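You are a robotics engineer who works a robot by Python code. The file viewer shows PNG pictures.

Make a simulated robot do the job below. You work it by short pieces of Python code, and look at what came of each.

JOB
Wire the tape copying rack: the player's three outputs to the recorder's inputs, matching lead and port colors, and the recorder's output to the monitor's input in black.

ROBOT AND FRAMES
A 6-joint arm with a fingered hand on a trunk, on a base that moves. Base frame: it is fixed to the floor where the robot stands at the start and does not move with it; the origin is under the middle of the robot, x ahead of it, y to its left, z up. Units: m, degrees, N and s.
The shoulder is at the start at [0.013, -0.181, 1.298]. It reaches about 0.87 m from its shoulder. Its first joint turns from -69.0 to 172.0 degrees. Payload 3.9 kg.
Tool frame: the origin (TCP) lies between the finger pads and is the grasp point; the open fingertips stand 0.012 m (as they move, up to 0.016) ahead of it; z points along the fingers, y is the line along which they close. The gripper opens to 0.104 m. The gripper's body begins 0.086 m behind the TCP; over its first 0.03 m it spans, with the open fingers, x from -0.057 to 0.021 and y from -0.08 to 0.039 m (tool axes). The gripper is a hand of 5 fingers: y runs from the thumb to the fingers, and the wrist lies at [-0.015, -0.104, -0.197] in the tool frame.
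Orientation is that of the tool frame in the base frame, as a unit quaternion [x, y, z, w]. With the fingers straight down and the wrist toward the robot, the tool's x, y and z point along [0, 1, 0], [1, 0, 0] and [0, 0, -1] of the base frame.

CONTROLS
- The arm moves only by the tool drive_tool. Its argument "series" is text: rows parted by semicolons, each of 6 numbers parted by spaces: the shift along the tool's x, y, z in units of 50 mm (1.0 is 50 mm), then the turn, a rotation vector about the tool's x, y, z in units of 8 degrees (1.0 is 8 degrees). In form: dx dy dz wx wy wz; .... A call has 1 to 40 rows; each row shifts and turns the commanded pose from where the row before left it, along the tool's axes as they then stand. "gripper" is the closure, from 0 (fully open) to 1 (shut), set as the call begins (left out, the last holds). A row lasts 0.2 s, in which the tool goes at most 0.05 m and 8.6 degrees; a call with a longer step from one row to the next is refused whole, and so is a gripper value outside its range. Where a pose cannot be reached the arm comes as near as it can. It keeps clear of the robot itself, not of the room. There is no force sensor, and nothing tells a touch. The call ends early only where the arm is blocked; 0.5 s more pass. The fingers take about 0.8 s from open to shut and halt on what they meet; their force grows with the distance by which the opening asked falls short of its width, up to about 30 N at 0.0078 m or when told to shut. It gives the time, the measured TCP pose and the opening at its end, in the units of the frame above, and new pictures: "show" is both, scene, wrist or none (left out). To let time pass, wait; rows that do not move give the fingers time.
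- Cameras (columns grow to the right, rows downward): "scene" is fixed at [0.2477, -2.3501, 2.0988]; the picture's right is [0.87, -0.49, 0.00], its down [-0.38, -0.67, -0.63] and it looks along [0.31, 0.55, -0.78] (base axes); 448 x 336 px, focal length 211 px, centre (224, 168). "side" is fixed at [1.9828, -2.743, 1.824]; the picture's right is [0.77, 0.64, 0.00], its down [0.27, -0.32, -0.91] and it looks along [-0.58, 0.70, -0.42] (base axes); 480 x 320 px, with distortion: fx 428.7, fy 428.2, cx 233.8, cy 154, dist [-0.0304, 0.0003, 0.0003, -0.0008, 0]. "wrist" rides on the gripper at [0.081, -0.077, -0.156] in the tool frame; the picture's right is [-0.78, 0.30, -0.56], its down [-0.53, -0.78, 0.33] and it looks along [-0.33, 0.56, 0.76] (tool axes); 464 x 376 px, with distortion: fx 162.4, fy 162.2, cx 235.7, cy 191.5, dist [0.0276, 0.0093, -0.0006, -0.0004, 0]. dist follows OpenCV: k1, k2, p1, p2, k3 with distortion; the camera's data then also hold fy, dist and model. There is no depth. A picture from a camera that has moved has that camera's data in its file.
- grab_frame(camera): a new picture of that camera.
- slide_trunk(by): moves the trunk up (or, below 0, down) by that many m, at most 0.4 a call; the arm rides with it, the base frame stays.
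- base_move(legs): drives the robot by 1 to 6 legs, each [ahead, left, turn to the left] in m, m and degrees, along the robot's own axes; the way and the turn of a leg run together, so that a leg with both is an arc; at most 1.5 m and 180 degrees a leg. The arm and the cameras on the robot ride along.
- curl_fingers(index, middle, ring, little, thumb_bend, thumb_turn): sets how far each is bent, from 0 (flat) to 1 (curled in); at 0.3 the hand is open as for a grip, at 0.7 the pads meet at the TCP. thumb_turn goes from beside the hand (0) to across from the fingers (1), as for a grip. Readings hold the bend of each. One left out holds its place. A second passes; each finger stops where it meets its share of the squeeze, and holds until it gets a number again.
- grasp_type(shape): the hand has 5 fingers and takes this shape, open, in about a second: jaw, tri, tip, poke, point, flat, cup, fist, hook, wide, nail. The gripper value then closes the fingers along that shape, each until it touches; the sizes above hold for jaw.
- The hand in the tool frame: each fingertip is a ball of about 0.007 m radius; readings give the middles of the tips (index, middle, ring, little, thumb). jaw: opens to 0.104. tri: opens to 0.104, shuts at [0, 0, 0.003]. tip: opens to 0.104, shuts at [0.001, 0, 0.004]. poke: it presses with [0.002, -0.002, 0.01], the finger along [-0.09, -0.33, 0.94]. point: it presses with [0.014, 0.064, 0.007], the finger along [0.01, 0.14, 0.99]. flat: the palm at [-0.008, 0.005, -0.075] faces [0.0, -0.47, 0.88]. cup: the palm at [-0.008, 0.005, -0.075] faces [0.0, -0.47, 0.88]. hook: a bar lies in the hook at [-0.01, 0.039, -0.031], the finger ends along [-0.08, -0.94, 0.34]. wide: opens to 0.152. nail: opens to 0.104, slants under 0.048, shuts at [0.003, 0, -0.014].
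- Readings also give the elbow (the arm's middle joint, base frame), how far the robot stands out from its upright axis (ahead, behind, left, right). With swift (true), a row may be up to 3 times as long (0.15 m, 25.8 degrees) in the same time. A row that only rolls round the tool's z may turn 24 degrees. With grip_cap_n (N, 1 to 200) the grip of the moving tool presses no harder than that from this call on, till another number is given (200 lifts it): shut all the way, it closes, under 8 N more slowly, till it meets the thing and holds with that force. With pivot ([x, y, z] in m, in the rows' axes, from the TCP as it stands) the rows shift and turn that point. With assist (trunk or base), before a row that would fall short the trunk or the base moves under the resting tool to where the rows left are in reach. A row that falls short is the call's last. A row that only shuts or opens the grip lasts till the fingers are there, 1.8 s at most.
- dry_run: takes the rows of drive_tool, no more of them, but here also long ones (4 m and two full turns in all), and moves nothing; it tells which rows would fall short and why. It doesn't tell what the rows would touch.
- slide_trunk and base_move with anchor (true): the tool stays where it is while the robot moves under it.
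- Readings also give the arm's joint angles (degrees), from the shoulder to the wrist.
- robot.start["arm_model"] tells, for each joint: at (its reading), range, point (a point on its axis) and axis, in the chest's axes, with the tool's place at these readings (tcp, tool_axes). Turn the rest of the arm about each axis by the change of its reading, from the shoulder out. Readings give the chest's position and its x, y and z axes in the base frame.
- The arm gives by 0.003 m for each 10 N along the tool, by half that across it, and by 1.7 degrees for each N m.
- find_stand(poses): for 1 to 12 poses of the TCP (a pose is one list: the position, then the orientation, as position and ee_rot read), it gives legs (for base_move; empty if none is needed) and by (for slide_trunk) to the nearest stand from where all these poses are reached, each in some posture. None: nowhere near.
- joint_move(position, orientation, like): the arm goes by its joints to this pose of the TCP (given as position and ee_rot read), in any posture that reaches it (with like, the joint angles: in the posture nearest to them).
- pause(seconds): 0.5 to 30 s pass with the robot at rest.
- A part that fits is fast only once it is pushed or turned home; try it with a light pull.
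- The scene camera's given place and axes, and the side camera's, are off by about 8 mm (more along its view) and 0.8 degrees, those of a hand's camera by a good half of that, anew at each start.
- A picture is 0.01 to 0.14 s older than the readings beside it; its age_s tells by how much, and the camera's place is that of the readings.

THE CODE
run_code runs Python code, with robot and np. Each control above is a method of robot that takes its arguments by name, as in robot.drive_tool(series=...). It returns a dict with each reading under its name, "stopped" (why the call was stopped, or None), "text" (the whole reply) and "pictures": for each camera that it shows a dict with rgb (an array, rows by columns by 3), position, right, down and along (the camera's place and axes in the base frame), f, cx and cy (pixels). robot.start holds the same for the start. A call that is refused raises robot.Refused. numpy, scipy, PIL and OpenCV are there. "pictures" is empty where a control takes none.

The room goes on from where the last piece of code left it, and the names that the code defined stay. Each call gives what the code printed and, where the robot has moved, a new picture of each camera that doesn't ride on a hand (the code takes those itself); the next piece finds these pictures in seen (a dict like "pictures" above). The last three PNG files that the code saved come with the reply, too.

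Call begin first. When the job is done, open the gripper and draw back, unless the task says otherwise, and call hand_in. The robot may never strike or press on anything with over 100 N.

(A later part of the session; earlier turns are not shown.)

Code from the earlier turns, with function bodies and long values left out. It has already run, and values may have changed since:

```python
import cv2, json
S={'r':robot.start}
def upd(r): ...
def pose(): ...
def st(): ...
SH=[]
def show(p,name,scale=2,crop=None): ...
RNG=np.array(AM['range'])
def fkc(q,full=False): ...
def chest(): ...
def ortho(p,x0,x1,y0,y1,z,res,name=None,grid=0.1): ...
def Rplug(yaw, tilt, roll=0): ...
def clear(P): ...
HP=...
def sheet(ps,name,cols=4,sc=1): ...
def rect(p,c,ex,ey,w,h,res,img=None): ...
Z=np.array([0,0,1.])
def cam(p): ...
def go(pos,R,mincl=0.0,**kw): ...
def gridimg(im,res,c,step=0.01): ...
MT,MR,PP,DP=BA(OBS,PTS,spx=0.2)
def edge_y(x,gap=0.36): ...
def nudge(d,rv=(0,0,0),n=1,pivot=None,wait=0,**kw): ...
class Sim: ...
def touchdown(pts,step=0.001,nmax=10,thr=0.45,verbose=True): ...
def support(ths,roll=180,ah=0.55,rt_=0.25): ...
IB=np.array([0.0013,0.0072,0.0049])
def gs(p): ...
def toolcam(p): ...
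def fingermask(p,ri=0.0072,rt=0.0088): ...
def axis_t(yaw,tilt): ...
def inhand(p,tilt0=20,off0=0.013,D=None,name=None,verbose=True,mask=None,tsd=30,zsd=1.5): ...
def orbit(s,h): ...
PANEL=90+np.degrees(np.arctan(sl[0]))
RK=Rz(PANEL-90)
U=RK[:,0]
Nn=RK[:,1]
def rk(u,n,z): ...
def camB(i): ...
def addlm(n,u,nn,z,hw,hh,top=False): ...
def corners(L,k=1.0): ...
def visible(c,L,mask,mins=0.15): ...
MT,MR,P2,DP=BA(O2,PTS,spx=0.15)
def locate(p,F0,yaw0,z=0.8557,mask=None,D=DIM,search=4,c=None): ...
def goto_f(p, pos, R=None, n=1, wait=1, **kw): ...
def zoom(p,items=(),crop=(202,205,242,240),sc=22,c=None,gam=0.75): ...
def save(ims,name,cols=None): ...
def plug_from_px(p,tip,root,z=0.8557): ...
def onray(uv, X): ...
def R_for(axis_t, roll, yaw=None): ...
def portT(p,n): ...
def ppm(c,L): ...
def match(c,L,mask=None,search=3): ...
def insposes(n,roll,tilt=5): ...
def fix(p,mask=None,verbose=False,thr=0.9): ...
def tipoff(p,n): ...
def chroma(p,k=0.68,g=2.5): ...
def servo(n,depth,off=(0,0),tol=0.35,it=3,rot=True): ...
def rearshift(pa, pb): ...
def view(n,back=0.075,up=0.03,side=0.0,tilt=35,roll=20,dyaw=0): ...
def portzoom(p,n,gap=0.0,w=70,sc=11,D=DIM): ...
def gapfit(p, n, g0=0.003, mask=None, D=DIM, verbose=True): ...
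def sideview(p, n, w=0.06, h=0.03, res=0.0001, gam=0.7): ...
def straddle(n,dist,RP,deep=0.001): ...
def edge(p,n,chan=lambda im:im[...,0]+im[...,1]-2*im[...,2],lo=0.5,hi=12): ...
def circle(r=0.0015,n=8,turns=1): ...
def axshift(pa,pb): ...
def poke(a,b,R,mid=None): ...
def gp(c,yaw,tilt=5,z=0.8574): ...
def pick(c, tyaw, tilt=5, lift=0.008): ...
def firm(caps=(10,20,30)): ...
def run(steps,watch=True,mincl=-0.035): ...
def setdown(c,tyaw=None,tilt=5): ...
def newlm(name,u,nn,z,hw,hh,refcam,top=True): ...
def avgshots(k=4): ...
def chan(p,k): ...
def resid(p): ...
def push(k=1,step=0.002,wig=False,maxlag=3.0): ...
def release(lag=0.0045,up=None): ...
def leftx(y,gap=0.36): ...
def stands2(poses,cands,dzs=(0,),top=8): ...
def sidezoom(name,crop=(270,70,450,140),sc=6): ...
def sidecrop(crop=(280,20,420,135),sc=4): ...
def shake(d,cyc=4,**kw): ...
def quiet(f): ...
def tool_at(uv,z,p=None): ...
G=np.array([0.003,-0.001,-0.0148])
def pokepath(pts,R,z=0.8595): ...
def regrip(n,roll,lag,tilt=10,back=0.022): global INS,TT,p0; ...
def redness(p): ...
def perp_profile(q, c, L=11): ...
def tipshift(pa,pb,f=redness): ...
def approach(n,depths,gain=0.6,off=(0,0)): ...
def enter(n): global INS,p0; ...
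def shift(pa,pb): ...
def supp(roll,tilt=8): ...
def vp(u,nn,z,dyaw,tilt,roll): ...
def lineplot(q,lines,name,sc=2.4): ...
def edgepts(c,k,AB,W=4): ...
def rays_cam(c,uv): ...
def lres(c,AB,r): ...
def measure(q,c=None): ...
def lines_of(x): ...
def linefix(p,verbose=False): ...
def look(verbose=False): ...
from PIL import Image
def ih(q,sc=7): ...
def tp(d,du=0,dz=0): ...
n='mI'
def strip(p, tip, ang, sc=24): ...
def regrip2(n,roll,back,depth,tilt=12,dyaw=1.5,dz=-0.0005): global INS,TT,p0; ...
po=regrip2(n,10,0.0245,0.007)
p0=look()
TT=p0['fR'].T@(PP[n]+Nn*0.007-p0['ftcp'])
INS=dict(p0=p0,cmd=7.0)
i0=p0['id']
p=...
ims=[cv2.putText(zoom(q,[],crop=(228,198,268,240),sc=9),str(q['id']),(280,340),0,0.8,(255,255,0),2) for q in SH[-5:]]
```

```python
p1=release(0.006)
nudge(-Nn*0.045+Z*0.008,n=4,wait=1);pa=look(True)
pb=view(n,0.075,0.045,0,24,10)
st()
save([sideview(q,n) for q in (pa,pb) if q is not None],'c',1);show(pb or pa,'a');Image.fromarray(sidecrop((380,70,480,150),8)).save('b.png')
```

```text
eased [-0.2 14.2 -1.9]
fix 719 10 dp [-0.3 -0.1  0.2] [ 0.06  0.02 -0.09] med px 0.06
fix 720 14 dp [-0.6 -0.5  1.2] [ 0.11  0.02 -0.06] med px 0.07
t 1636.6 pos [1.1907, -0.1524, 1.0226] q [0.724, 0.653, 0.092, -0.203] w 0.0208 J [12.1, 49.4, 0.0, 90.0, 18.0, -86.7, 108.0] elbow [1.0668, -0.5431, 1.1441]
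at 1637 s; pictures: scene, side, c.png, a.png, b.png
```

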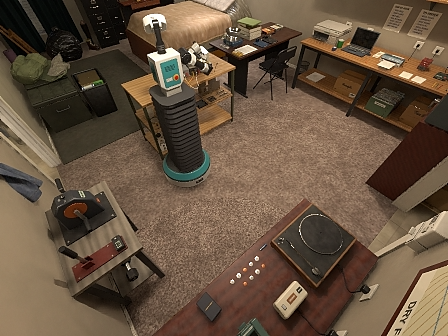

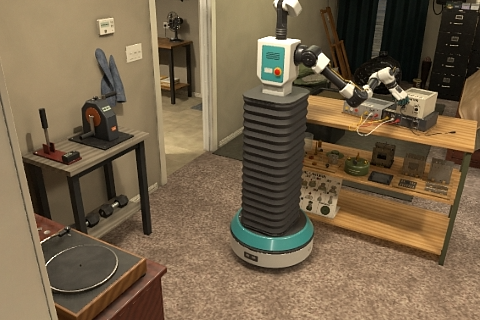

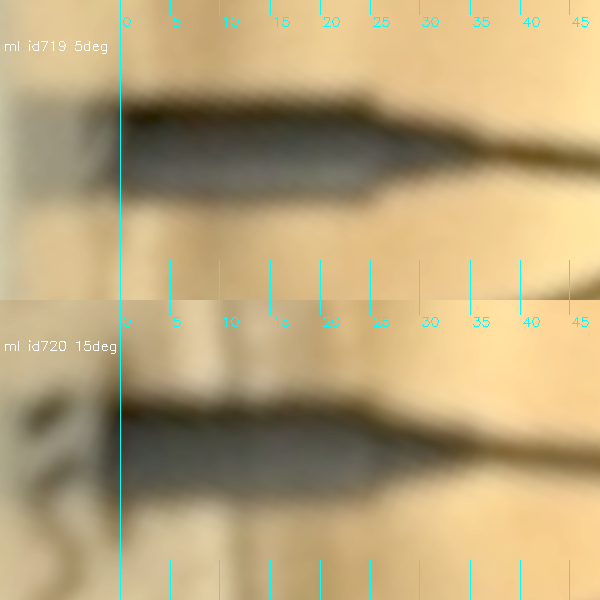

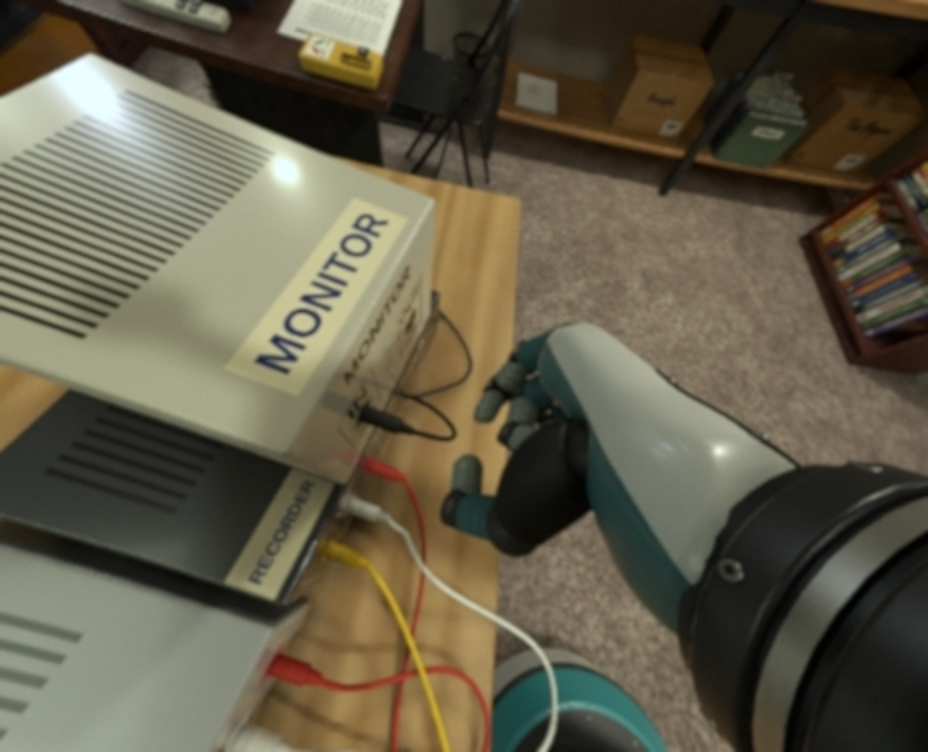

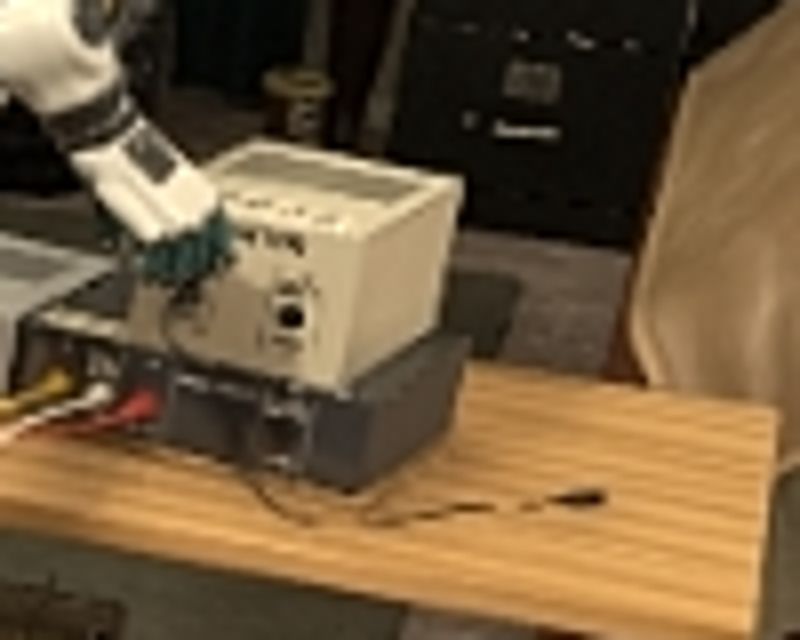

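```python
s=Sim().base(0.65,-0.78,97).base(0.78,-0.80,97,True).arm(*gp((1.22,-0.25),100,25,z=1.08)).base(1.05,-0.78,95).arm(*gp((1.50,-0.12),100,20,z=1.05))
print(s.ok)
if s.ok:
    ps=run(s.steps,watch=False);p=look(True)
    ortho(p['fix'],1.25,1.68,-0.22,0.15,0.8557,0.0005,'c',0.05);show(p,'a')
```

```text
base m 28 cl 0.05 [ 12  49  90  18 -87 108] tcp [ 1.194 -0.252  1.023] base [ 0.65 -0.78 97.  ] gap 0.467 ahead/right [0.46 0.6 ]
anch m 16 cl 0.141 [ 20  28  96  -3 -99 104] tcp [ 1.194 -0.252  1.023] base [ 0.78 -0.8  97.  ] gap 0.509 ahead/right [0.49 0.48]
arm m 17 cl 0.133 [ 17  34 101  -2 -93  92] tcp [ 1.219 -0.246  1.066] base [ 0.78 -0.8  97.  ] gap 0.509 ahead/right [0.5 0.5]
base m 22 cl 0.126 [ 17  34 101  -2 -93  92] tcp [ 1.508 -0.241  1.066] base [ 1.05 -0.78 95.  ] gap 0.534 ahead/right [0.5 0.5]
arm m 24 cl 0.119 [ 45  20  57 -17 -76  81] tcp [ 1.499 -0.117  1.036] base [ 1.05 -0.78 95.  ] gap 0.534 ahead/right [0.62 0.51]
True
base 1638.4 [1.1949, -0.2518, 1.0239] [0.6545, -0.777, 97.0] gap 35.6 [ 12  49   0  90  18 -87 108]
base 1641.8 [1.1952, -0.2515, 1.0242] [0.7785, -0.8042, 96.9] gap 35.6 [ 21  27   0  95  -4 -99 103]
arm 1643.8 [1.2196, -0.2458, 1.0644] [0.7784, -0.8041, 96.9] gap 35.6 [ 18  33   0 100  -3 -93  91]
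base 1646.4 [1.5062, -0.2354, 1.0654] [1.0542, -0.7768, 95.2] gap 35.6 [ 18  33   0 100  -3 -93  91]
arm 1648.4 [1.5009, -0.1166, 1.0354] [1.0542, -0.7768, 95.2] gap 35.6 [ 44  20   0  58 -17 -77  81]
fix: only []
at 1649 s; pictures: scene, side, c.png, a.png
```

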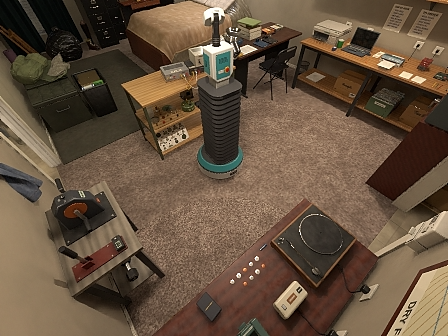

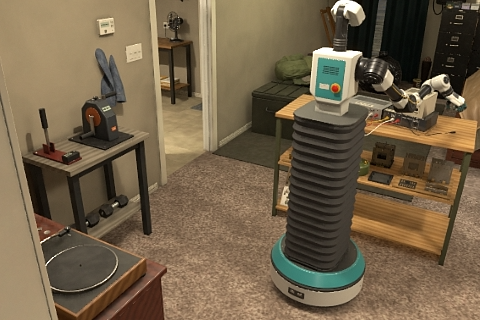

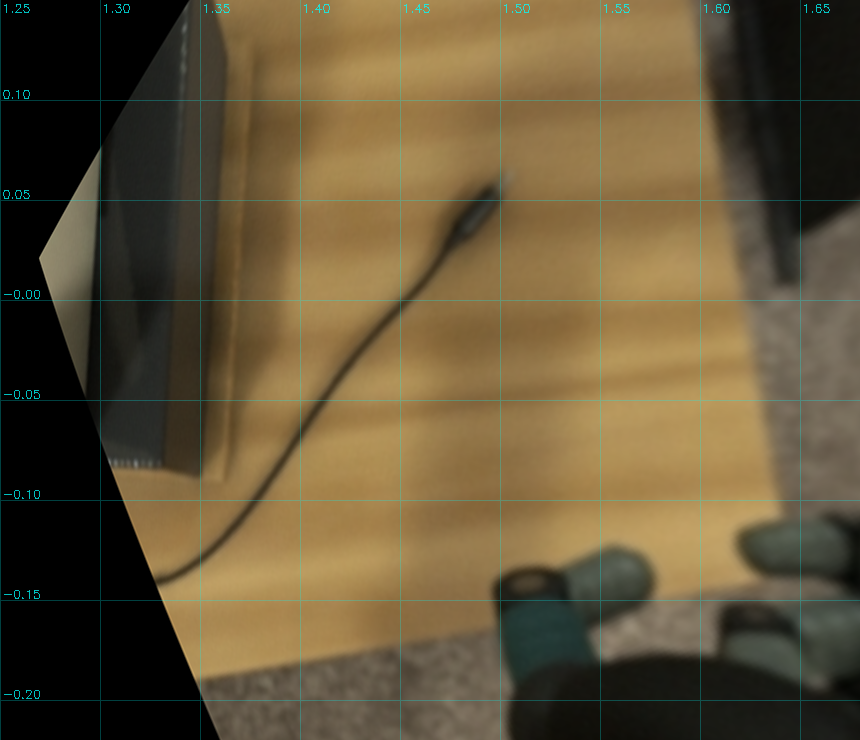

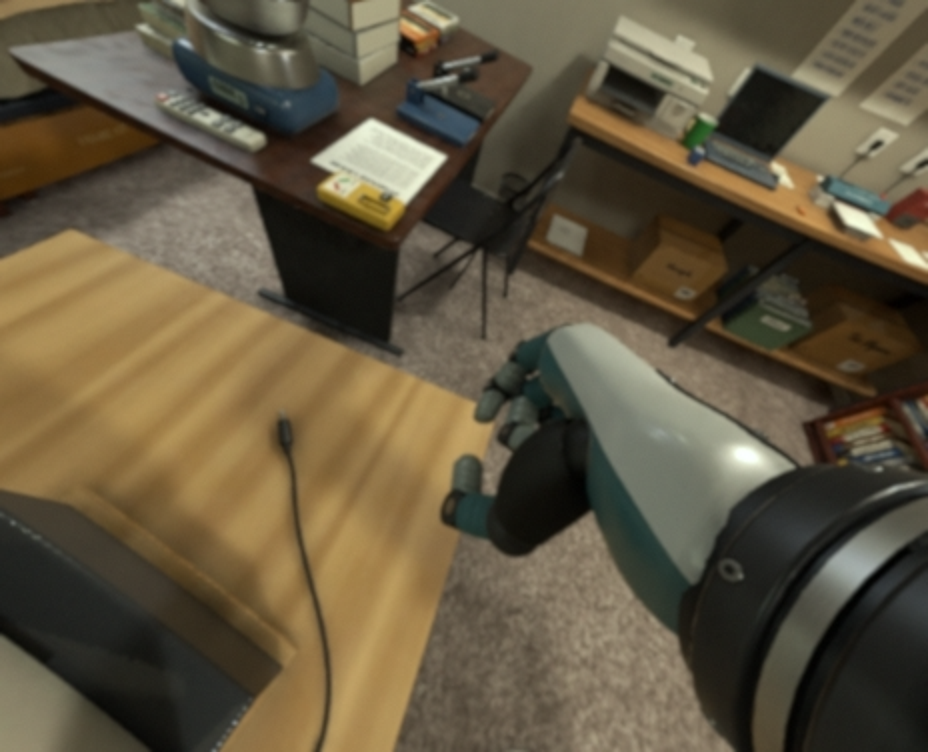

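```python
c_,C_=chest();q=np.array(S['r']['joint angles']);pp,RR,pts,axs=fkc(q,True)
W=c_+pts@C_.T;tcp,Rt=pose()
print(np.round(W,3));print('in tool',np.round((W-tcp)@Rt,3));print('axes tool',np.round(axs@C_.T@Rt,2))
for xy,yw in (((1.488,0.042),52),((1.52,0.015),52),((1.535,0.0),52),((1.52,0.02),75)):
    print(xy,yw)
    poses=[gp(xy,yw,7.5),gp(xy,yw,7.5,z=0.90)]
    cands=[(bx,edge_y(bx,g),h) for bx in (1.1,1.15,1.2,1.25,1.3,1.35,1.4) for g in (0.36,0.40) for h in (55,65,75,85,95)]
    stands2(poses,cands,dzs=(0.05,0,-0.08),top=5)
```

```text
[[ 1.163 -0.755  1.346]
 [ 1.233 -0.749  1.346]
 [ 1.323 -0.501  1.144]
 [ 1.34  -0.401  1.139]
 [ 1.411 -0.215  1.219]
 [ 1.441 -0.194  1.178]]
in tool [[-0.431 -0.445 -0.485]
 [-0.436 -0.375 -0.487]
 [-0.291 -0.243 -0.22 ]
 [-0.203 -0.208 -0.183]
 [-0.014 -0.106 -0.2  ]
 [-0.014 -0.073 -0.156]]
axes tool [[-0.08  1.   -0.03]
 [-0.91 -0.06  0.41]
 [-0.21  0.92 -0.34]
 [ 0.96  0.26  0.09]
 [-0.15  0.79 -0.6 ]
 [ 0.    0.61  0.8 ]]
(1.488, 0.042) 52
(1.52, 0.015) 52
(5, 95, 1.2, -0.578, -0.08, [[57, 3, 28, -31, -103, 131], [57, 3, 36, -32, -110, 126]], 0.008)
(1, 95, 1.25, -0.57, -0.08, [[54, -2, 34, -33, -108, 132], [54, -2, 41, -34, -114, 128]], 0.015)
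(1.535, 0.0) 52
(8, 95, 1.15, -0.587, -0.08, [[56, 9, 27, -29, -100, 126], [56, 10, 36, -30, -107, 122]], 0.014)
(7, 95, 1.25, -0.57, 0, [[52, -1, 22, -31, -96, 139], [49, -1, 36, -32, -105, 133]], 0.029)
(6, 95, 1.3, -0.561, 0, [[49, -5, 27, -33, -100, 141], [47, -6, 39, -34, -109, 136]], 0.035)
(4, 95, 1.35, -0.553, 0, [[49, -10, 28, -34, -103, 145], [47, -11, 39, -36, -111, 139]], 0.035)
(3, 95, 1.4, -0.544, 0, [[50, -15, 25, -35, -104, 149], [47, -16, 37, -38, -112, 143]], 0.035)
(1.52, 0.02) 75
(20, 95, 1.1, -0.595, -0.08, [[52, 12, 35, -30, -88, 104], [52, 13, 42, -30, -94, 100]], -0.006)
(18, 95, 1.2, -0.578, 0, [[45, 3, 33, -35, -86, 115], [44, 3, 44, -35, -93, 110]], 0.009)
(18, 95, 1.25, -0.57, 0, [[43, -2, 38, -38, -90, 117], [42, -2, 47, -39, -97, 112]], 0.016)
(16, 85, 1.2, -0.578, -0.08, [[54, -7, 32, -41, -91, 110], [54, -7, 39, -42, -96, 105]], 0.005)
(15, 95, 1.3, -0.561, 0, [[42, -7, 40, -41, -93, 120], [41, -8, 48, -42, -99, 115]], 0.022)
at 1649 s; pictures: none, as the robot has not moved
```

```python
upd(robot.grasp_type(shape='poke'));print(S['r']['fingertips'],IB,S['r'].get('bend'))
cands=[(bx,edge_y(bx,g),h) for bx in (1.0,1.1,1.15,1.2,1.25,1.3,1.35,1.4) for g in (0.37,0.42) for h in (85,95,105,115,125)]
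for yw in (150,165,180):
    R_=Rplug(yw,6);print(yw)
    poses=[(np.r_[xy,z]-R_@IB,R_) for xy,z in (((1.468,0.043),0.8595),((1.468,0.043),0.92),((1.535,-0.015),0.8595))]
    stands2(poses,cands,dzs=(0.05,0),top=4)
    print('cam',np.round(poses[0][0]+R_@MT,3),'wrist',np.round(poses[0][0]+R_@np.array([-0.014,-0.106,-0.2]),3))
print('pick')
for xy,yw in (((1.53,0.0),95),((1.53,0.0),120)):
    stands2([gp(xy,yw,7.5),gp(xy,yw,7.5,z=0.90)],cands,dzs=(0.05,0),top=4)
```

```text
[[0.0018, 0.004, 0.0042], [-0.0087, -0.0034, -0.0421], [-0.0247, -0.0056, -0.0521], [-0.0387, -0.0081, -0.0547], [0.0101, 0.0001, -0.0387]] [0.0013 0.0072 0.0049] [0.69, 0.9, 0.93, 0.92, 1.0, 0.95]
150
(45, 105, 1.15, -0.648, 0, [[31, 22, 61, 1, -60, 41], [32, 25, 70, 4, -70, 40], [16, 34, 75, 13, -61, 43]], 0.062)
(43, 115, 1.25, -0.631, 0.05, [[17, 22, 70, -5, -61, 57], [17, 25, 81, -1, -72, 55], [0, 33, 85, 4, -61, 63]], 0.062)
(42, 105, 1.1, -0.605, 0, [[20, 31, 72, 10, -62, 42], [21, 34, 81, 13, -71, 43], [4, 44, 82, 22, -57, 49]], 0.062)
(41, 105, 1.15, -0.597, 0.05, [[19, 23, 69, 1, -57, 45], [19, 26, 79, 4, -68, 45], [4, 34, 81, 11, -56, 49]], 0.062)
cam [1.371 0.001 1.029] wrist [ 1.443 -0.073  1.062]
165
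(44, 105, 1.2, -0.639, 0, [[28, 21, 68, 9, -61, 26], [29, 23, 76, 11, -71, 27], [13, 33, 82, 20, -61, 30]], 0.083)
(43, 115, 1.3, -0.622, 0.05, [[16, 20, 75, 0, -59, 42], [16, 23, 85, 3, -69, 42], [-1, 31, 90, 9, -58, 49]], 0.083)
(43, 125, 1.35, -0.614, 0.05, [[5, 26, 84, 1, -62, 56], [5, 31, 94, 5, -72, 56], [-14, 39, 98, 6, -59, 68]], 0.083)
(43, 95, 1.1, -0.605, 0, [[33, 20, 60, 16, -58, 12], [34, 22, 70, 16, -68, 14], [22, 32, 72, 28, -59, 13]], 0.079)
cam [ 1.385 -0.023  1.029] wrist [ 1.474 -0.076  1.062]
180
(44, 105, 1.2, -0.639, 0, [[29, 25, 67, 23, -60, 7], [30, 27, 75, 24, -69, 10], [14, 37, 80, 35, -59, 11]], 0.103)
(42, 95, 1.15, -0.597, 0, [[32, 19, 66, 24, -62, -2], [33, 21, 75, 24, -72, 1], [20, 31, 78, 36, -62, 0]], 0.093)
(42, 105, 1.25, -0.631, 0, [[27, 19, 72, 16, -62, 11], [29, 21, 80, 17, -72, 13], [13, 31, 86, 28, -62, 16]], 0.104)
(42, 115, 1.3, -0.622, 0, [[15, 27, 85, 17, -64, 26], [16, 31, 93, 20, -73, 28], [-4, 42, 98, 26, -58, 37]], 0.104)
cam [ 1.405 -0.042  1.029] wrist [ 1.505 -0.07   1.062]
pick
(36, 125, 1.1, -0.605, 0.05, [[-8, 49, 68, 14, -74, 118], [-15, 57, 78, 23, -79, 123]], 0.038)
(35, 125, 1.1, -0.605, 0, [[-16, 59, 79, 24, -79, 124], [-31, 75, 89, 39, -76, 136]], 0.038)
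(33, 115, 1.1, -0.605, 0.05, [[13, 35, 57, -3, -74, 104], [10, 39, 67, 1, -82, 103]], 0.038)
(32, 105, 1.15, -0.597, 0.05, [[26, 19, 52, -20, -75, 99], [24, 21, 62, -18, -83, 96]], 0.038)
(46, 125, 1.15, -0.648, 0.05, [[-5, 46, 68, 10, -61, 98], [-11, 54, 77, 17, -66, 102]], 0.057)
(45, 115, 1.1, -0.605, 0.05, [[2, 41, 67, 5, -60, 87], [-2, 47, 77, 11, -66, 89]], 0.057)
(45, 115, 1.1, -0.656, 0, [[14, 42, 61, 6, -64, 79], [11, 46, 70, 11, -70, 80]], 0.057)
(44, 105, 1.15, -0.597, 0.05, [[16, 24, 65, -11, -64, 78], [15, 26, 73, -8, -71, 76]], 0.057)
at 1650 s; pictures: scene, side
```

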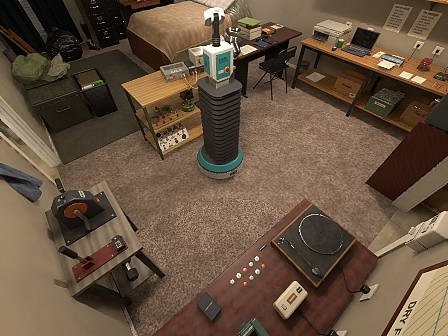

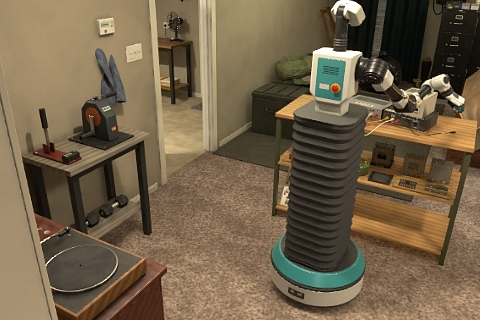

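```python
RPk=Rplug(168,6)
s=Sim().base(1.12,-0.72,100,True).arm(np.array([1.53,-0.10,1.0]),Rplug(140,12)).base(1.18,-0.63,110,True).arm(np.array([1.525,0.0,0.92]),RPk)
assert s.ok
ps=run(s.steps,watch=False);p=look(True)
Image.fromarray(gridimg(rect(p['fix'],[1.48,0.02,0.8557],[1,0,0],[0,1,0],0.16,0.14,0.0002),0.0002,[1.48,0.02],0.01)).save('c.png');show(p,'a')
```

```text
anch m 23 cl 0.119 [ 26  23  87 -14 -92  87] tcp [ 1.501 -0.116  1.035] base [  1.12  -0.72 100.  ] gap 0.486 ahead/right [0.53 0.48]
arm m 25 cl 0.119 [ 22  35  83  14 -73  50] tcp [ 1.53 -0.1   1.  ] base [  1.12  -0.72 100.  ] gap 0.486 ahead/right [0.54 0.51]
anchor FAIL at 0.9
Traceback (most recent call last):
  File "code268", line 3, in <module>
    assert s.ok
           ^^^^
AssertionError
at 1650 s; pictures: none, as the robot has not moved
```

```python
s=Sim().base(1.12,-0.73,102,True).arm(np.array([1.54,-0.08,1.0]),Rplug(140,12)).base(1.18,-0.67,108,True).arm(np.array([1.53,-0.01,0.95]),RPk).base(1.18,-0.635,108,True).arm(np.array([1.525,0.01,0.92]),RPk)
assert s.ok
ps=run(s.steps,watch=False);p=look(True)
Image.fromarray(gridimg(rect(p['fix'],[1.48,0.02,0.8557],[1,0,0],[0,1,0],0.16,0.14,0.0002),0.0002,[1.48,0.02],0.01)).save('c.png');show(p,'a')
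```

```text
anch m 23 cl 0.119 [ 26  25  86 -12 -92  89] tcp [ 1.501 -0.116  1.035] base [  1.12  -0.73 102.  ] gap 0.496 ahead/right [0.52 0.5 ]
arm m 26 cl 0.12 [ 27  36  75  15 -70  48] tcp [ 1.54 -0.08  1.  ] base [  1.12  -0.73 102.  ] gap 0.496 ahead/right [0.55 0.55]
anch m 41 cl 0.12 [ -1  51 102  21 -73  75] tcp [ 1.54 -0.08  1.  ] base [  1.18  -0.67 108.  ] gap 0.447 ahead/right [0.45 0.52]
arm m 44 cl 0.07 [ 19  39  76  28 -62  25] tcp [ 1.53 -0.01  0.95] base [  1.18  -0.67 108.  ] gap 0.447 ahead/right [0.52 0.54]
anch m 53 cl 0.07 [  9  44  87  30 -62  32] tcp [ 1.53 -0.01  0.95] base [  1.18   -0.635 108.   ] gap 0.413 ahead/right [0.49 0.53]
arm m 54 cl 0.04 [ 15  38  77  27 -59  26] tcp [1.525 0.01  0.92 ] base [  1.18   -0.635 108.   ] gap 0.413 ahead/right [0.51 0.53]
base 1652.9 [1.5006, -0.1168, 1.0357] [1.1175, -0.7301, 101.9] gap 4.6 [ 26  25   0  87 -13 -92  88]
arm 1655.3 [1.5405, -0.0794, 0.9989] [1.1174, -0.7302, 101.9] gap 4.6 [ 28  36   0  74  15 -70  48]
base 1658.1 [1.543, -0.0804, 1.0003] [1.18, -0.6697, 107.8] gap 4.6 [  0  51   0 103  20 -74  75]
arm 1659.9 [1.5294, -0.0097, 0.9485] [1.18, -0.6697, 107.8] gap 4.6 [ 20  38   0  77  27 -63  25]
base 1661.4 [1.5307, -0.0117, 0.9491] [1.1855, -0.6353, 107.7] gap 4.6 [ 10  44   0  87  30 -63  33]
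arm 1662.3 [1.524, 0.0107, 0.9193] [1.1854, -0.6354, 107.7] gap 4.6 [ 16  38   0  77  26 -60  26]
fix: only []
at 1663 s; pictures: scene, side, c.png, a.png
```

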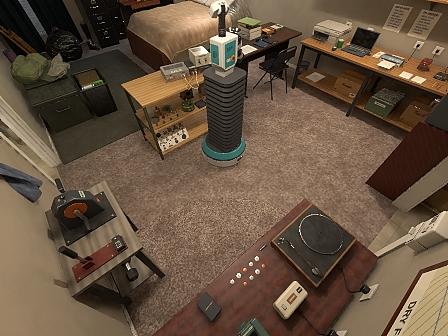

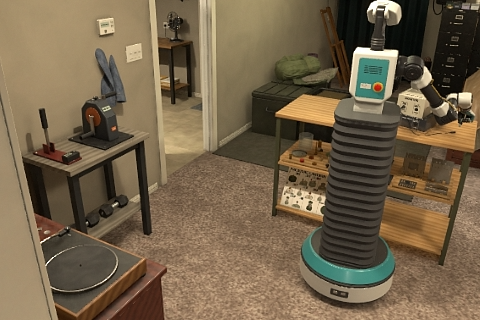

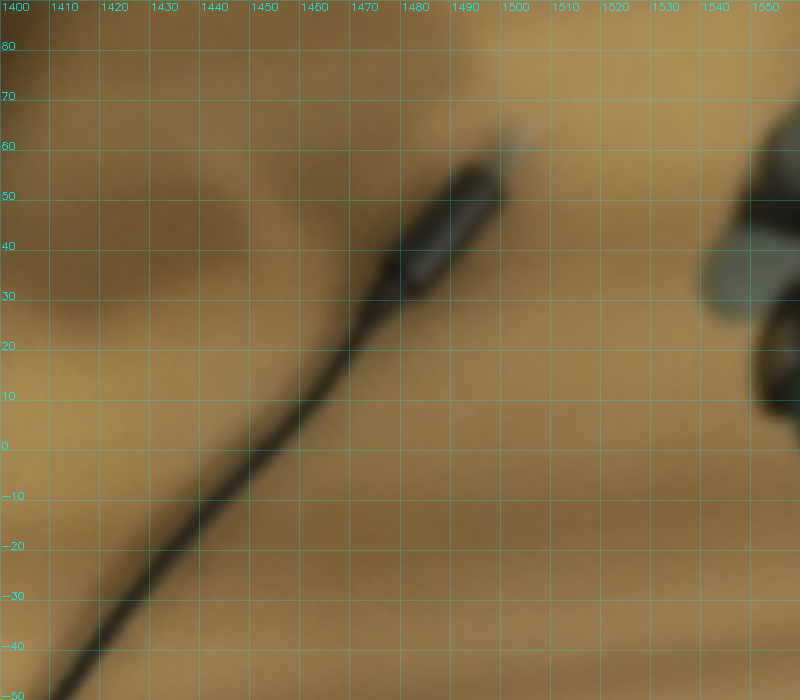

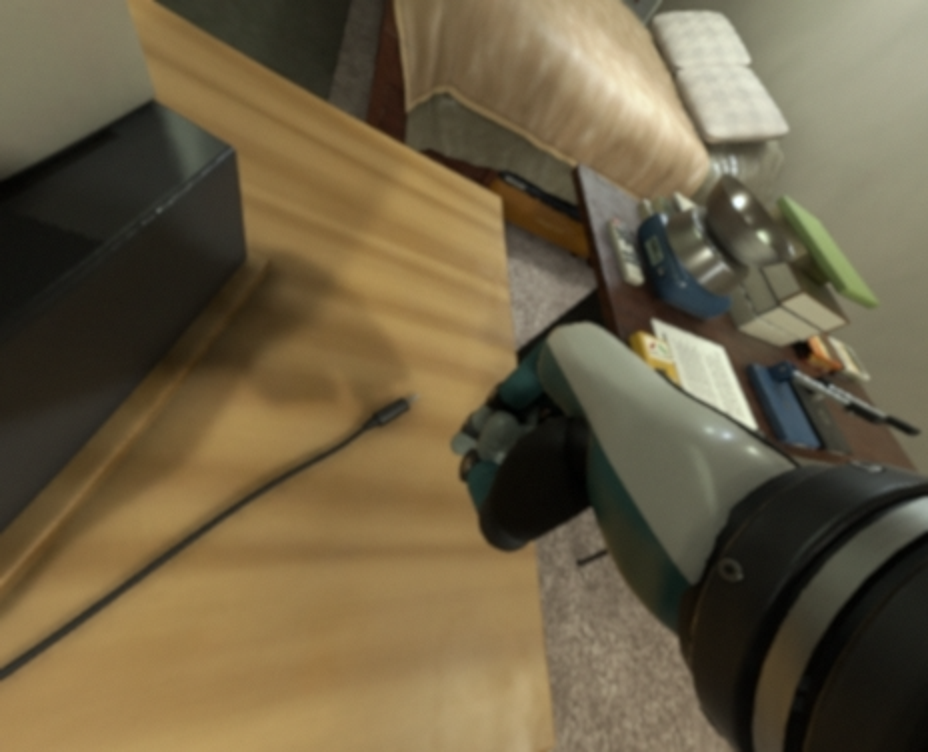

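```python
IB=np.array(S['r']['fingertips'][0])
o=pokepath([(1.466,0.040),(1.474,0.031),(1.486,0.024),(1.505,0.020),(1.527,0.018)],RPk,z=0.8590)
print(o is None)
nudge([0.02,0.02,0.02],n=2);p=look(True)
save([gridimg(rect(q,[1.51,0.02,0.8557],[1,0,0],[0,1,0],0.14,0.14,0.0002),0.0002,[1.51,0.02],0.01) for q in (cam(o[1]),p['fix'])],'c');sheet(o+[p],'a',3)
```

```text
fix: only []
False
fix: only []
at 1672 s; pictures: scene, side, c.png, a.png
```

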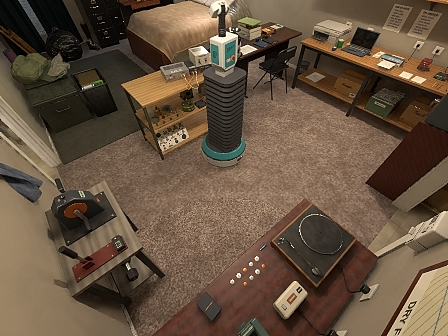

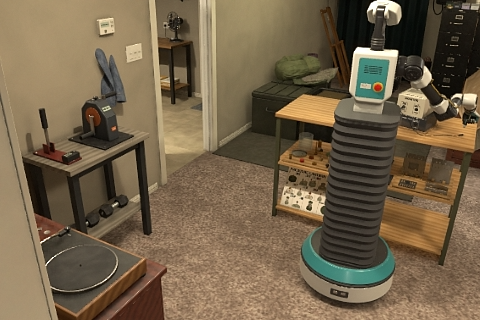

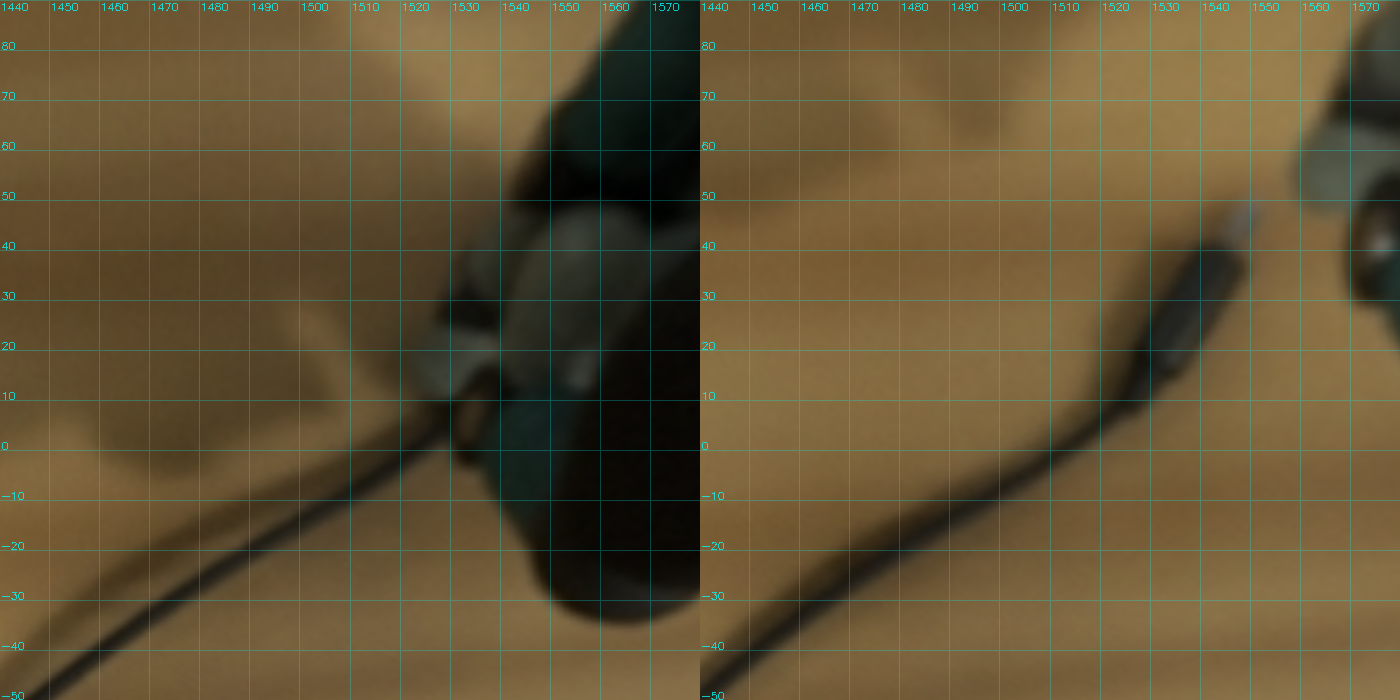

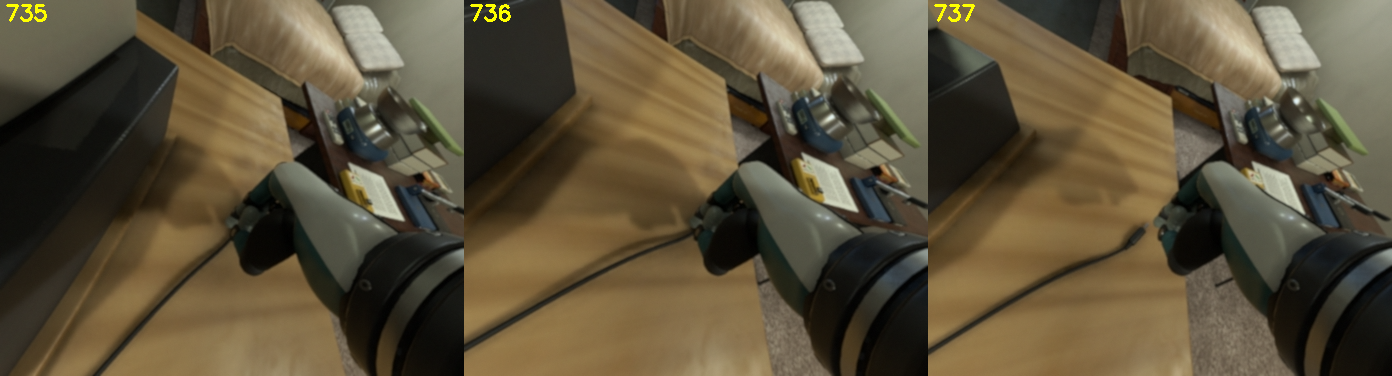

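```python
h=np.array([1.526,0.008])
pts=[h+0.031*np.array([np.cos(np.radians(t)),np.sin(np.radians(t))]) for t in (24,36,48,58,68,78)]
o=pokepath(pts,RPk,z=0.8595)
print(o is None)
nudge([0.02,0.01,0.02],n=2);p=look(True)
save([gridimg(rect(q,[1.51,0.02,0.8557],[1,0,0],[0,1,0],0.14,0.14,0.0002),0.0002,[1.51,0.02],0.01) for q in (cam(o[1]),p['fix'])],'c');sheet(o+[p],'a',3)
```

```text
fix: only []
False
fix: only []
at 1679 s; pictures: scene, side, c.png, a.png
```

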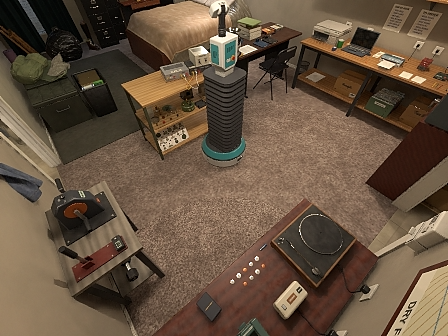

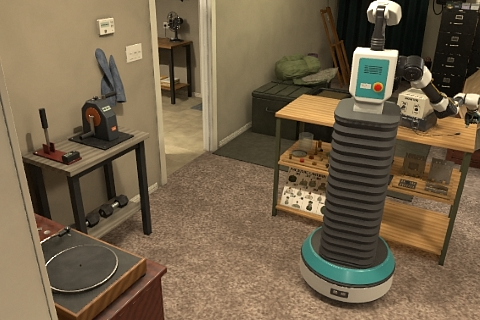

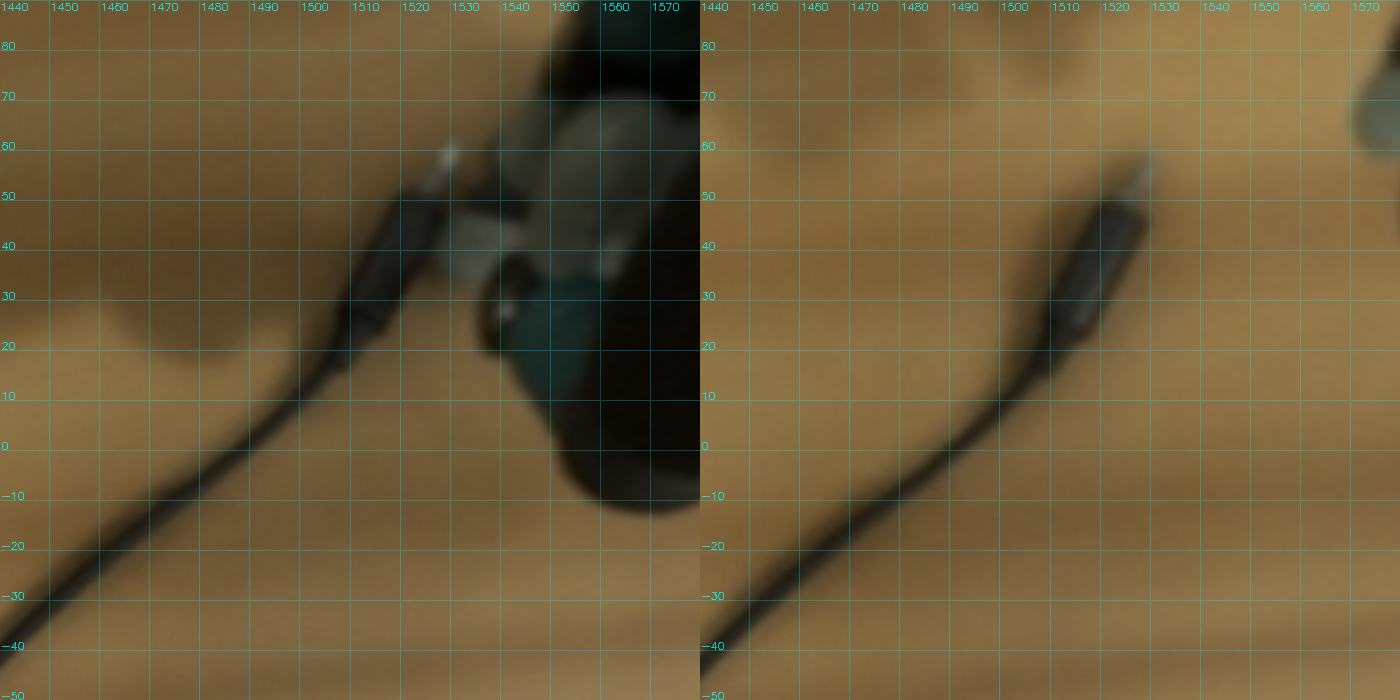

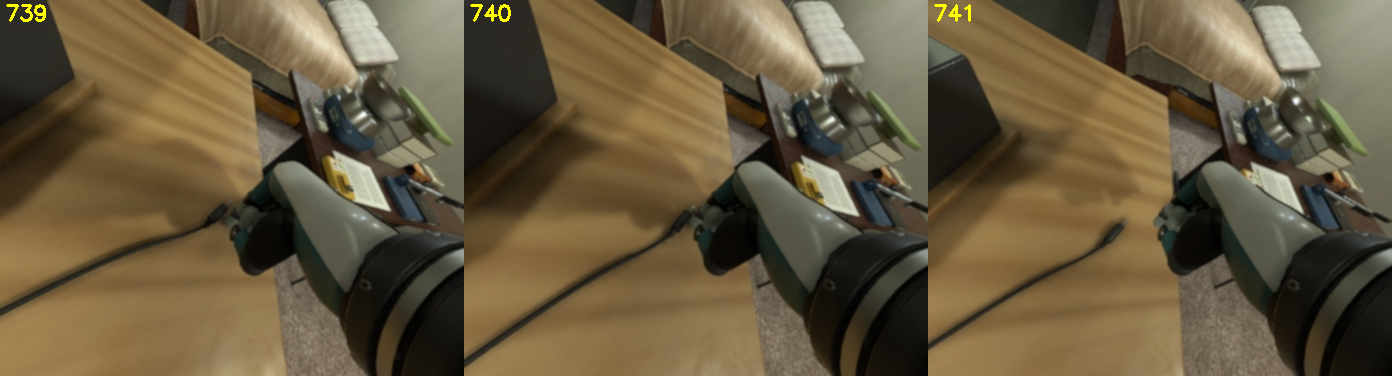

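```python
cands=[(bx,edge_y(bx,g),h) for bx in (1.05,1.1,1.15,1.2,1.25,1.3) for g in (0.36,0.385) for h in (95,105,115,125,135)]
for xy,yw in (((1.5175,0.033),66),((1.55,0.015),66),((1.55,0.015),75)):
    print(xy,yw)
    stands2([gp(xy,yw,7.5),gp(xy,yw,7.5,z=0.90)],cands,dzs=(0.05,0,-0.06),top=6)
print(RNG)
```

```text
(1.5175, 0.033) 66
(28, 135, 1.05, -0.604, 0, [[-9, 61, 52, 38, -84, 135], [-27, 74, 65, 56, -82, 144]], 0.014)
(25, 135, 1.1, -0.595, 0.05, [[-1, 52, 50, 26, -85, 137], [-12, 60, 63, 38, -90, 143]], 0.017)
(21, 125, 1.05, -0.604, 0, [[23, 47, 37, 7, -85, 121], [17, 52, 50, 14, -94, 123]], -0.006)
(21, 135, 1.1, -0.621, 0, [[1, 56, 52, 29, -90, 134], [-9, 65, 64, 41, -94, 141]], 0.017)
(19, 125, 1.1, -0.595, 0.05, [[24, 40, 34, 2, -83, 126], [17, 44, 50, 9, -93, 127]], -0.001)
(19, 135, 1.15, -0.587, 0.05, [[-3, 50, 61, 25, -92, 143], [-11, 58, 72, 36, -96, 149]], 0.017)
(1.55, 0.015) 66
(25, 135, 1.1, -0.595, 0.05, [[-10, 55, 54, 33, -82, 139], [-24, 66, 67, 48, -83, 147]], 0.04)
(25, 135, 1.1, -0.621, 0, [[-10, 61, 57, 38, -86, 138], [-28, 75, 68, 57, -84, 147]], 0.04)
(23, 125, 1.1, -0.595, 0.05, [[16, 43, 40, 8, -83, 127], [9, 49, 55, 16, -92, 129]], 0.034)
(23, 135, 1.15, -0.612, 0.05, [[-2, 51, 53, 26, -88, 139], [-11, 59, 66, 37, -92, 145]], 0.04)
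(23, 125, 1.05, -0.604, 0, [[16, 50, 41, 14, -84, 121], [8, 57, 54, 23, -92, 125]], 0.027)
(22, 135, 1.1, -0.621, 0.05, [[6, 51, 37, 23, -79, 130], [-8, 60, 54, 36, -86, 137]], 0.034)
(1.55, 0.015) 75
(34, 135, 1.1, -0.621, 0.05, [[-6, 54, 49, 27, -76, 129], [-19, 64, 63, 40, -80, 137]], 0.041)
(31, 135, 1.05, -0.604, 0.05, [[-12, 57, 46, 33, -70, 127], [-30, 68, 61, 49, -71, 137]], 0.038)
(28, 135, 1.15, -0.612, 0.05, [[-9, 53, 61, 27, -84, 137], [-20, 63, 73, 39, -86, 144]], 0.041)
(28, 125, 1.05, -0.604, 0, [[5, 53, 51, 19, -82, 120], [-3, 61, 62, 29, -87, 124]], 0.04)
(28, 135, 1.05, -0.629, 0, [[-13, 63, 49, 39, -74, 127], [-38, 79, 63, 62, -69, 138]], 0.041)
(27, 125, 1.1, -0.595, 0.05, [[8, 45, 50, 11, -81, 123], [2, 51, 62, 18, -88, 126]], 0.041)
[[ -66.  170.]
 [ -23.  147.]
 [   0.    0.]
 [   2.  144.]
 [-164.  164.]
 [-115.  115.]
 [-172.  172.]]
at 1679 s; pictures: none, as the robot has not moved
```

```python
o=pokepath([(1.4975,0.0295),(1.52,0.0165),(1.545,0.001)],RPk,z=0.8592)
print(o is None)
nudge([0.02,0.02,0.025],n=2);p=look(True)
save([gridimg(rect(q,[1.53,0.01,0.8557],[1,0,0],[0,1,0],0.14,0.14,0.0002),0.0002,[1.53,0.01],0.01) for q in (cam(o[1]),p['fix'])],'c');sheet(o+[p],'a',3)
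Image.fromarray(sidecrop((390,70,480,150),8)).save('b.png')
```

```text
fix: only []
False
fix: only []
at 1686 s; pictures: scene, side, c.png, a.png, b.png
```

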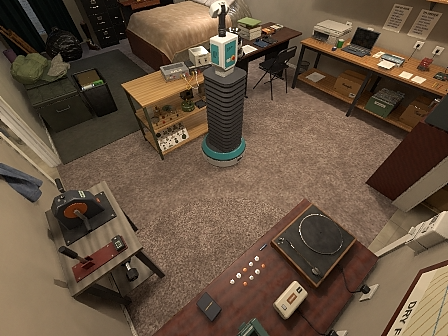

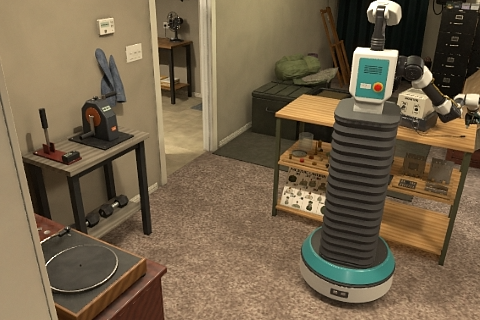

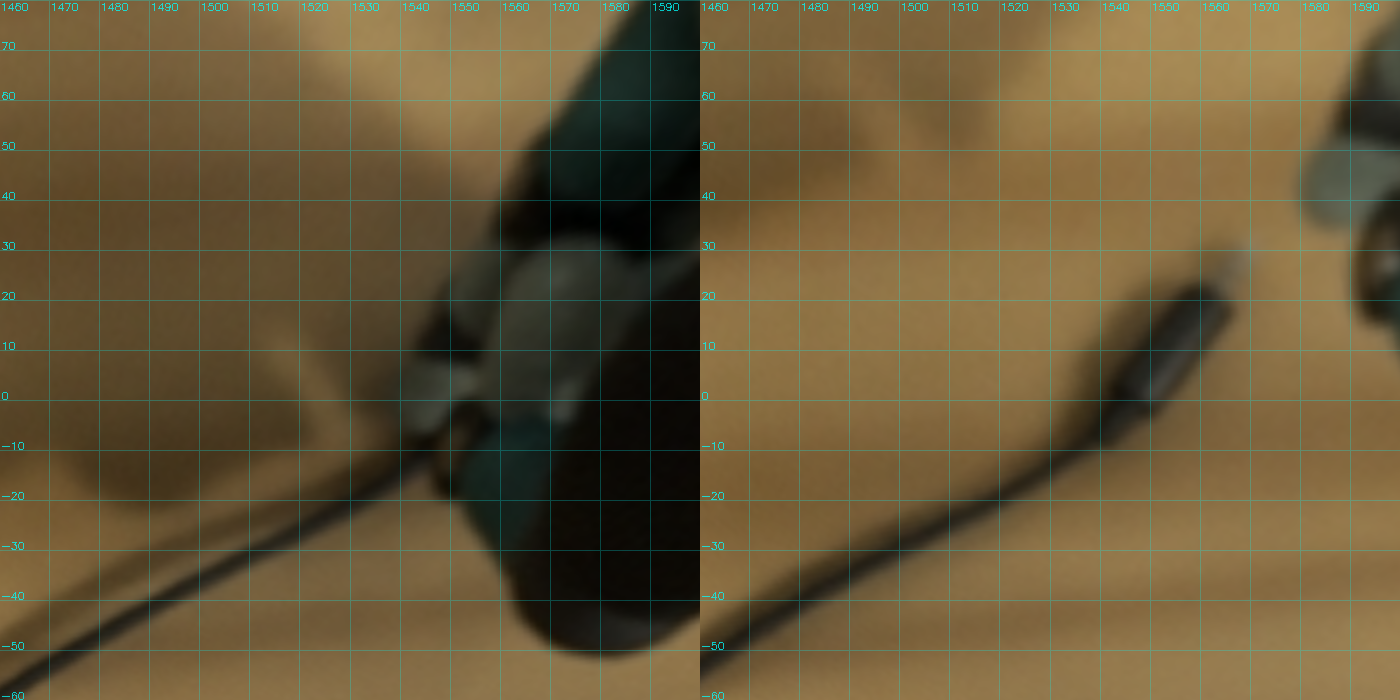

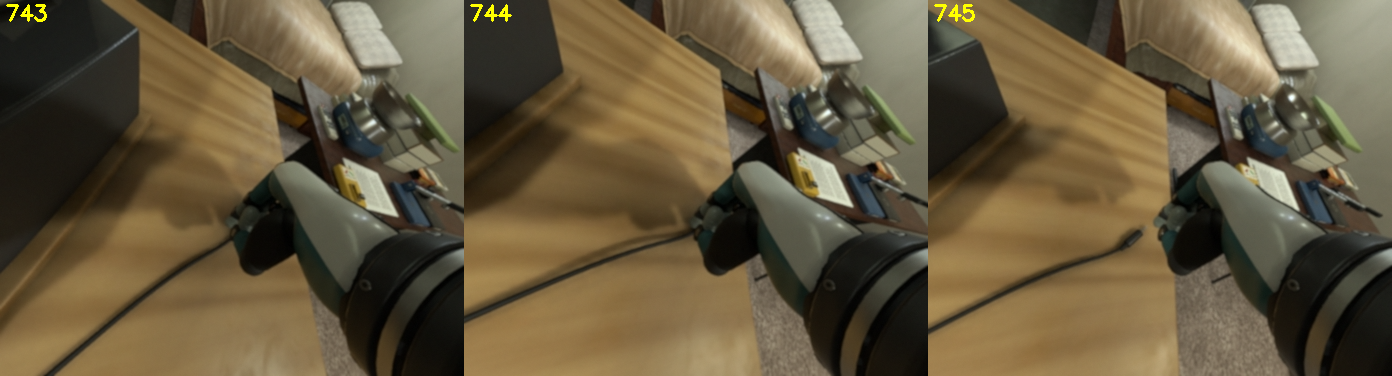

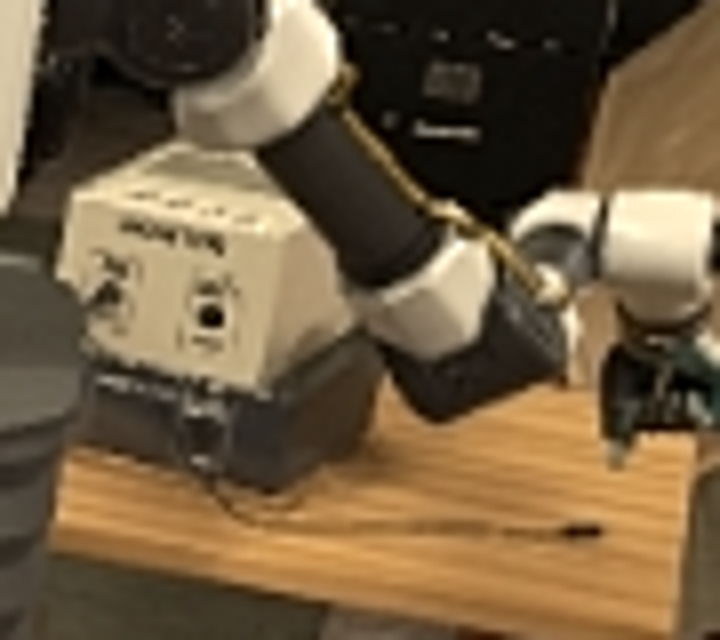

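```python
def armclear(q,ch=None):
    c,C=ch or chest(); pp,RR,pts,axs=fkc(q,True)
    p=c+C@pp;R=C@RR;W=c+pts@C.T;A5=C@axs[3]
    E=W[3]+A5*((W[4]-W[3])@A5)
    P=np.vstack([p+HP[:,:3]@R.T,W[2],W[3],W[4],(W[3]+E)/2,W[3]*0.25+E*0.75,E]);r=np.r_[HP[:,3],0.07,0.06,0.06,0.045,0.045,0.05]
    return clear(P)-r
print(np.round(armclear(np.array(S['r']['joint angles'])),3))
cands=[(bx,edge_y(bx,g),h) for bx in (1.05,1.1,1.15,1.2,1.25,1.3) for g in (0.36,0.385,0.41) for h in (115,125,135,145,155)]
out=stands2([gp((1.5525,0.008),54,7.5),gp((1.5525,0.008),54,7.5,z=0.90)],cands,dzs=(0.05,0),top=14)
```

```text
[0.039 0.073 0.078 0.09  0.112 0.166 0.122 0.191 0.286 0.224 0.192 0.185 0.161 0.143]
(25, 135, 1.05, -0.604, 0, [[-6, 61, 43, 40, -85, 137], [-26, 74, 58, 62, -84, 147]], 0.006)
(22, 135, 1.1, -0.595, 0.05, [[-1, 53, 44, 32, -86, 142], [-15, 63, 60, 46, -90, 150]], 0.008)
(21, 135, 1.1, -0.621, 0, [[1, 58, 46, 34, -92, 140], [-13, 68, 60, 50, -94, 148]], 0.007)
(21, 145, 1.1, -0.646, 0, [[-12, 64, 37, 51, -83, 140], [-44, 80, 55, 82, -75, 151]], 0.007)
(18, 145, 1.1, -0.621, 0.05, [[-9, 58, 33, 45, -78, 140], [-36, 70, 54, 68, -77, 152]], 0.007)
(18, 145, 1.15, -0.637, 0.05, [[-4, 56, 36, 40, -84, 143], [-24, 67, 56, 60, -86, 154]], 0.008)
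(17, 135, 1.15, -0.612, 0.05, [[7, 49, 44, 25, -91, 143], [-4, 57, 59, 36, -98, 149]], 0.008)
(15, 135, 1.15, -0.612, 0, [[-5, 58, 61, 38, -98, 150], [-17, 69, 71, 54, -98, 157]], 0.011)
(14, 135, 1.15, -0.587, 0.05, [[-7, 53, 59, 34, -94, 151], [-17, 63, 71, 48, -96, 158]], 0.012)
(13, 135, 1.2, -0.629, 0.05, [[16, 45, 40, 17, -94, 143], [8, 50, 55, 26, -102, 147]], 0.008)
(13, 115, 1.1, -0.595, 0, [[40, 35, 28, -8, -89, 127], [35, 37, 42, -4, -100, 125]], 0.002)
(13, 135, 1.15, -0.637, 0, [[10, 53, 45, 25, -96, 140], [1, 61, 58, 37, -102, 145]], 0.007)
(12, 125, 1.15, -0.587, 0.05, [[18, 40, 45, 9, -95, 139], [13, 45, 58, 15, -103, 140]], 0.006)
(11, 135, 1.2, -0.604, 0.05, [[3, 48, 56, 26, -98, 150], [-4, 55, 68, 36, -104, 155]], 0.011)
at 1686 s; pictures: none, as the robot has not moved
```

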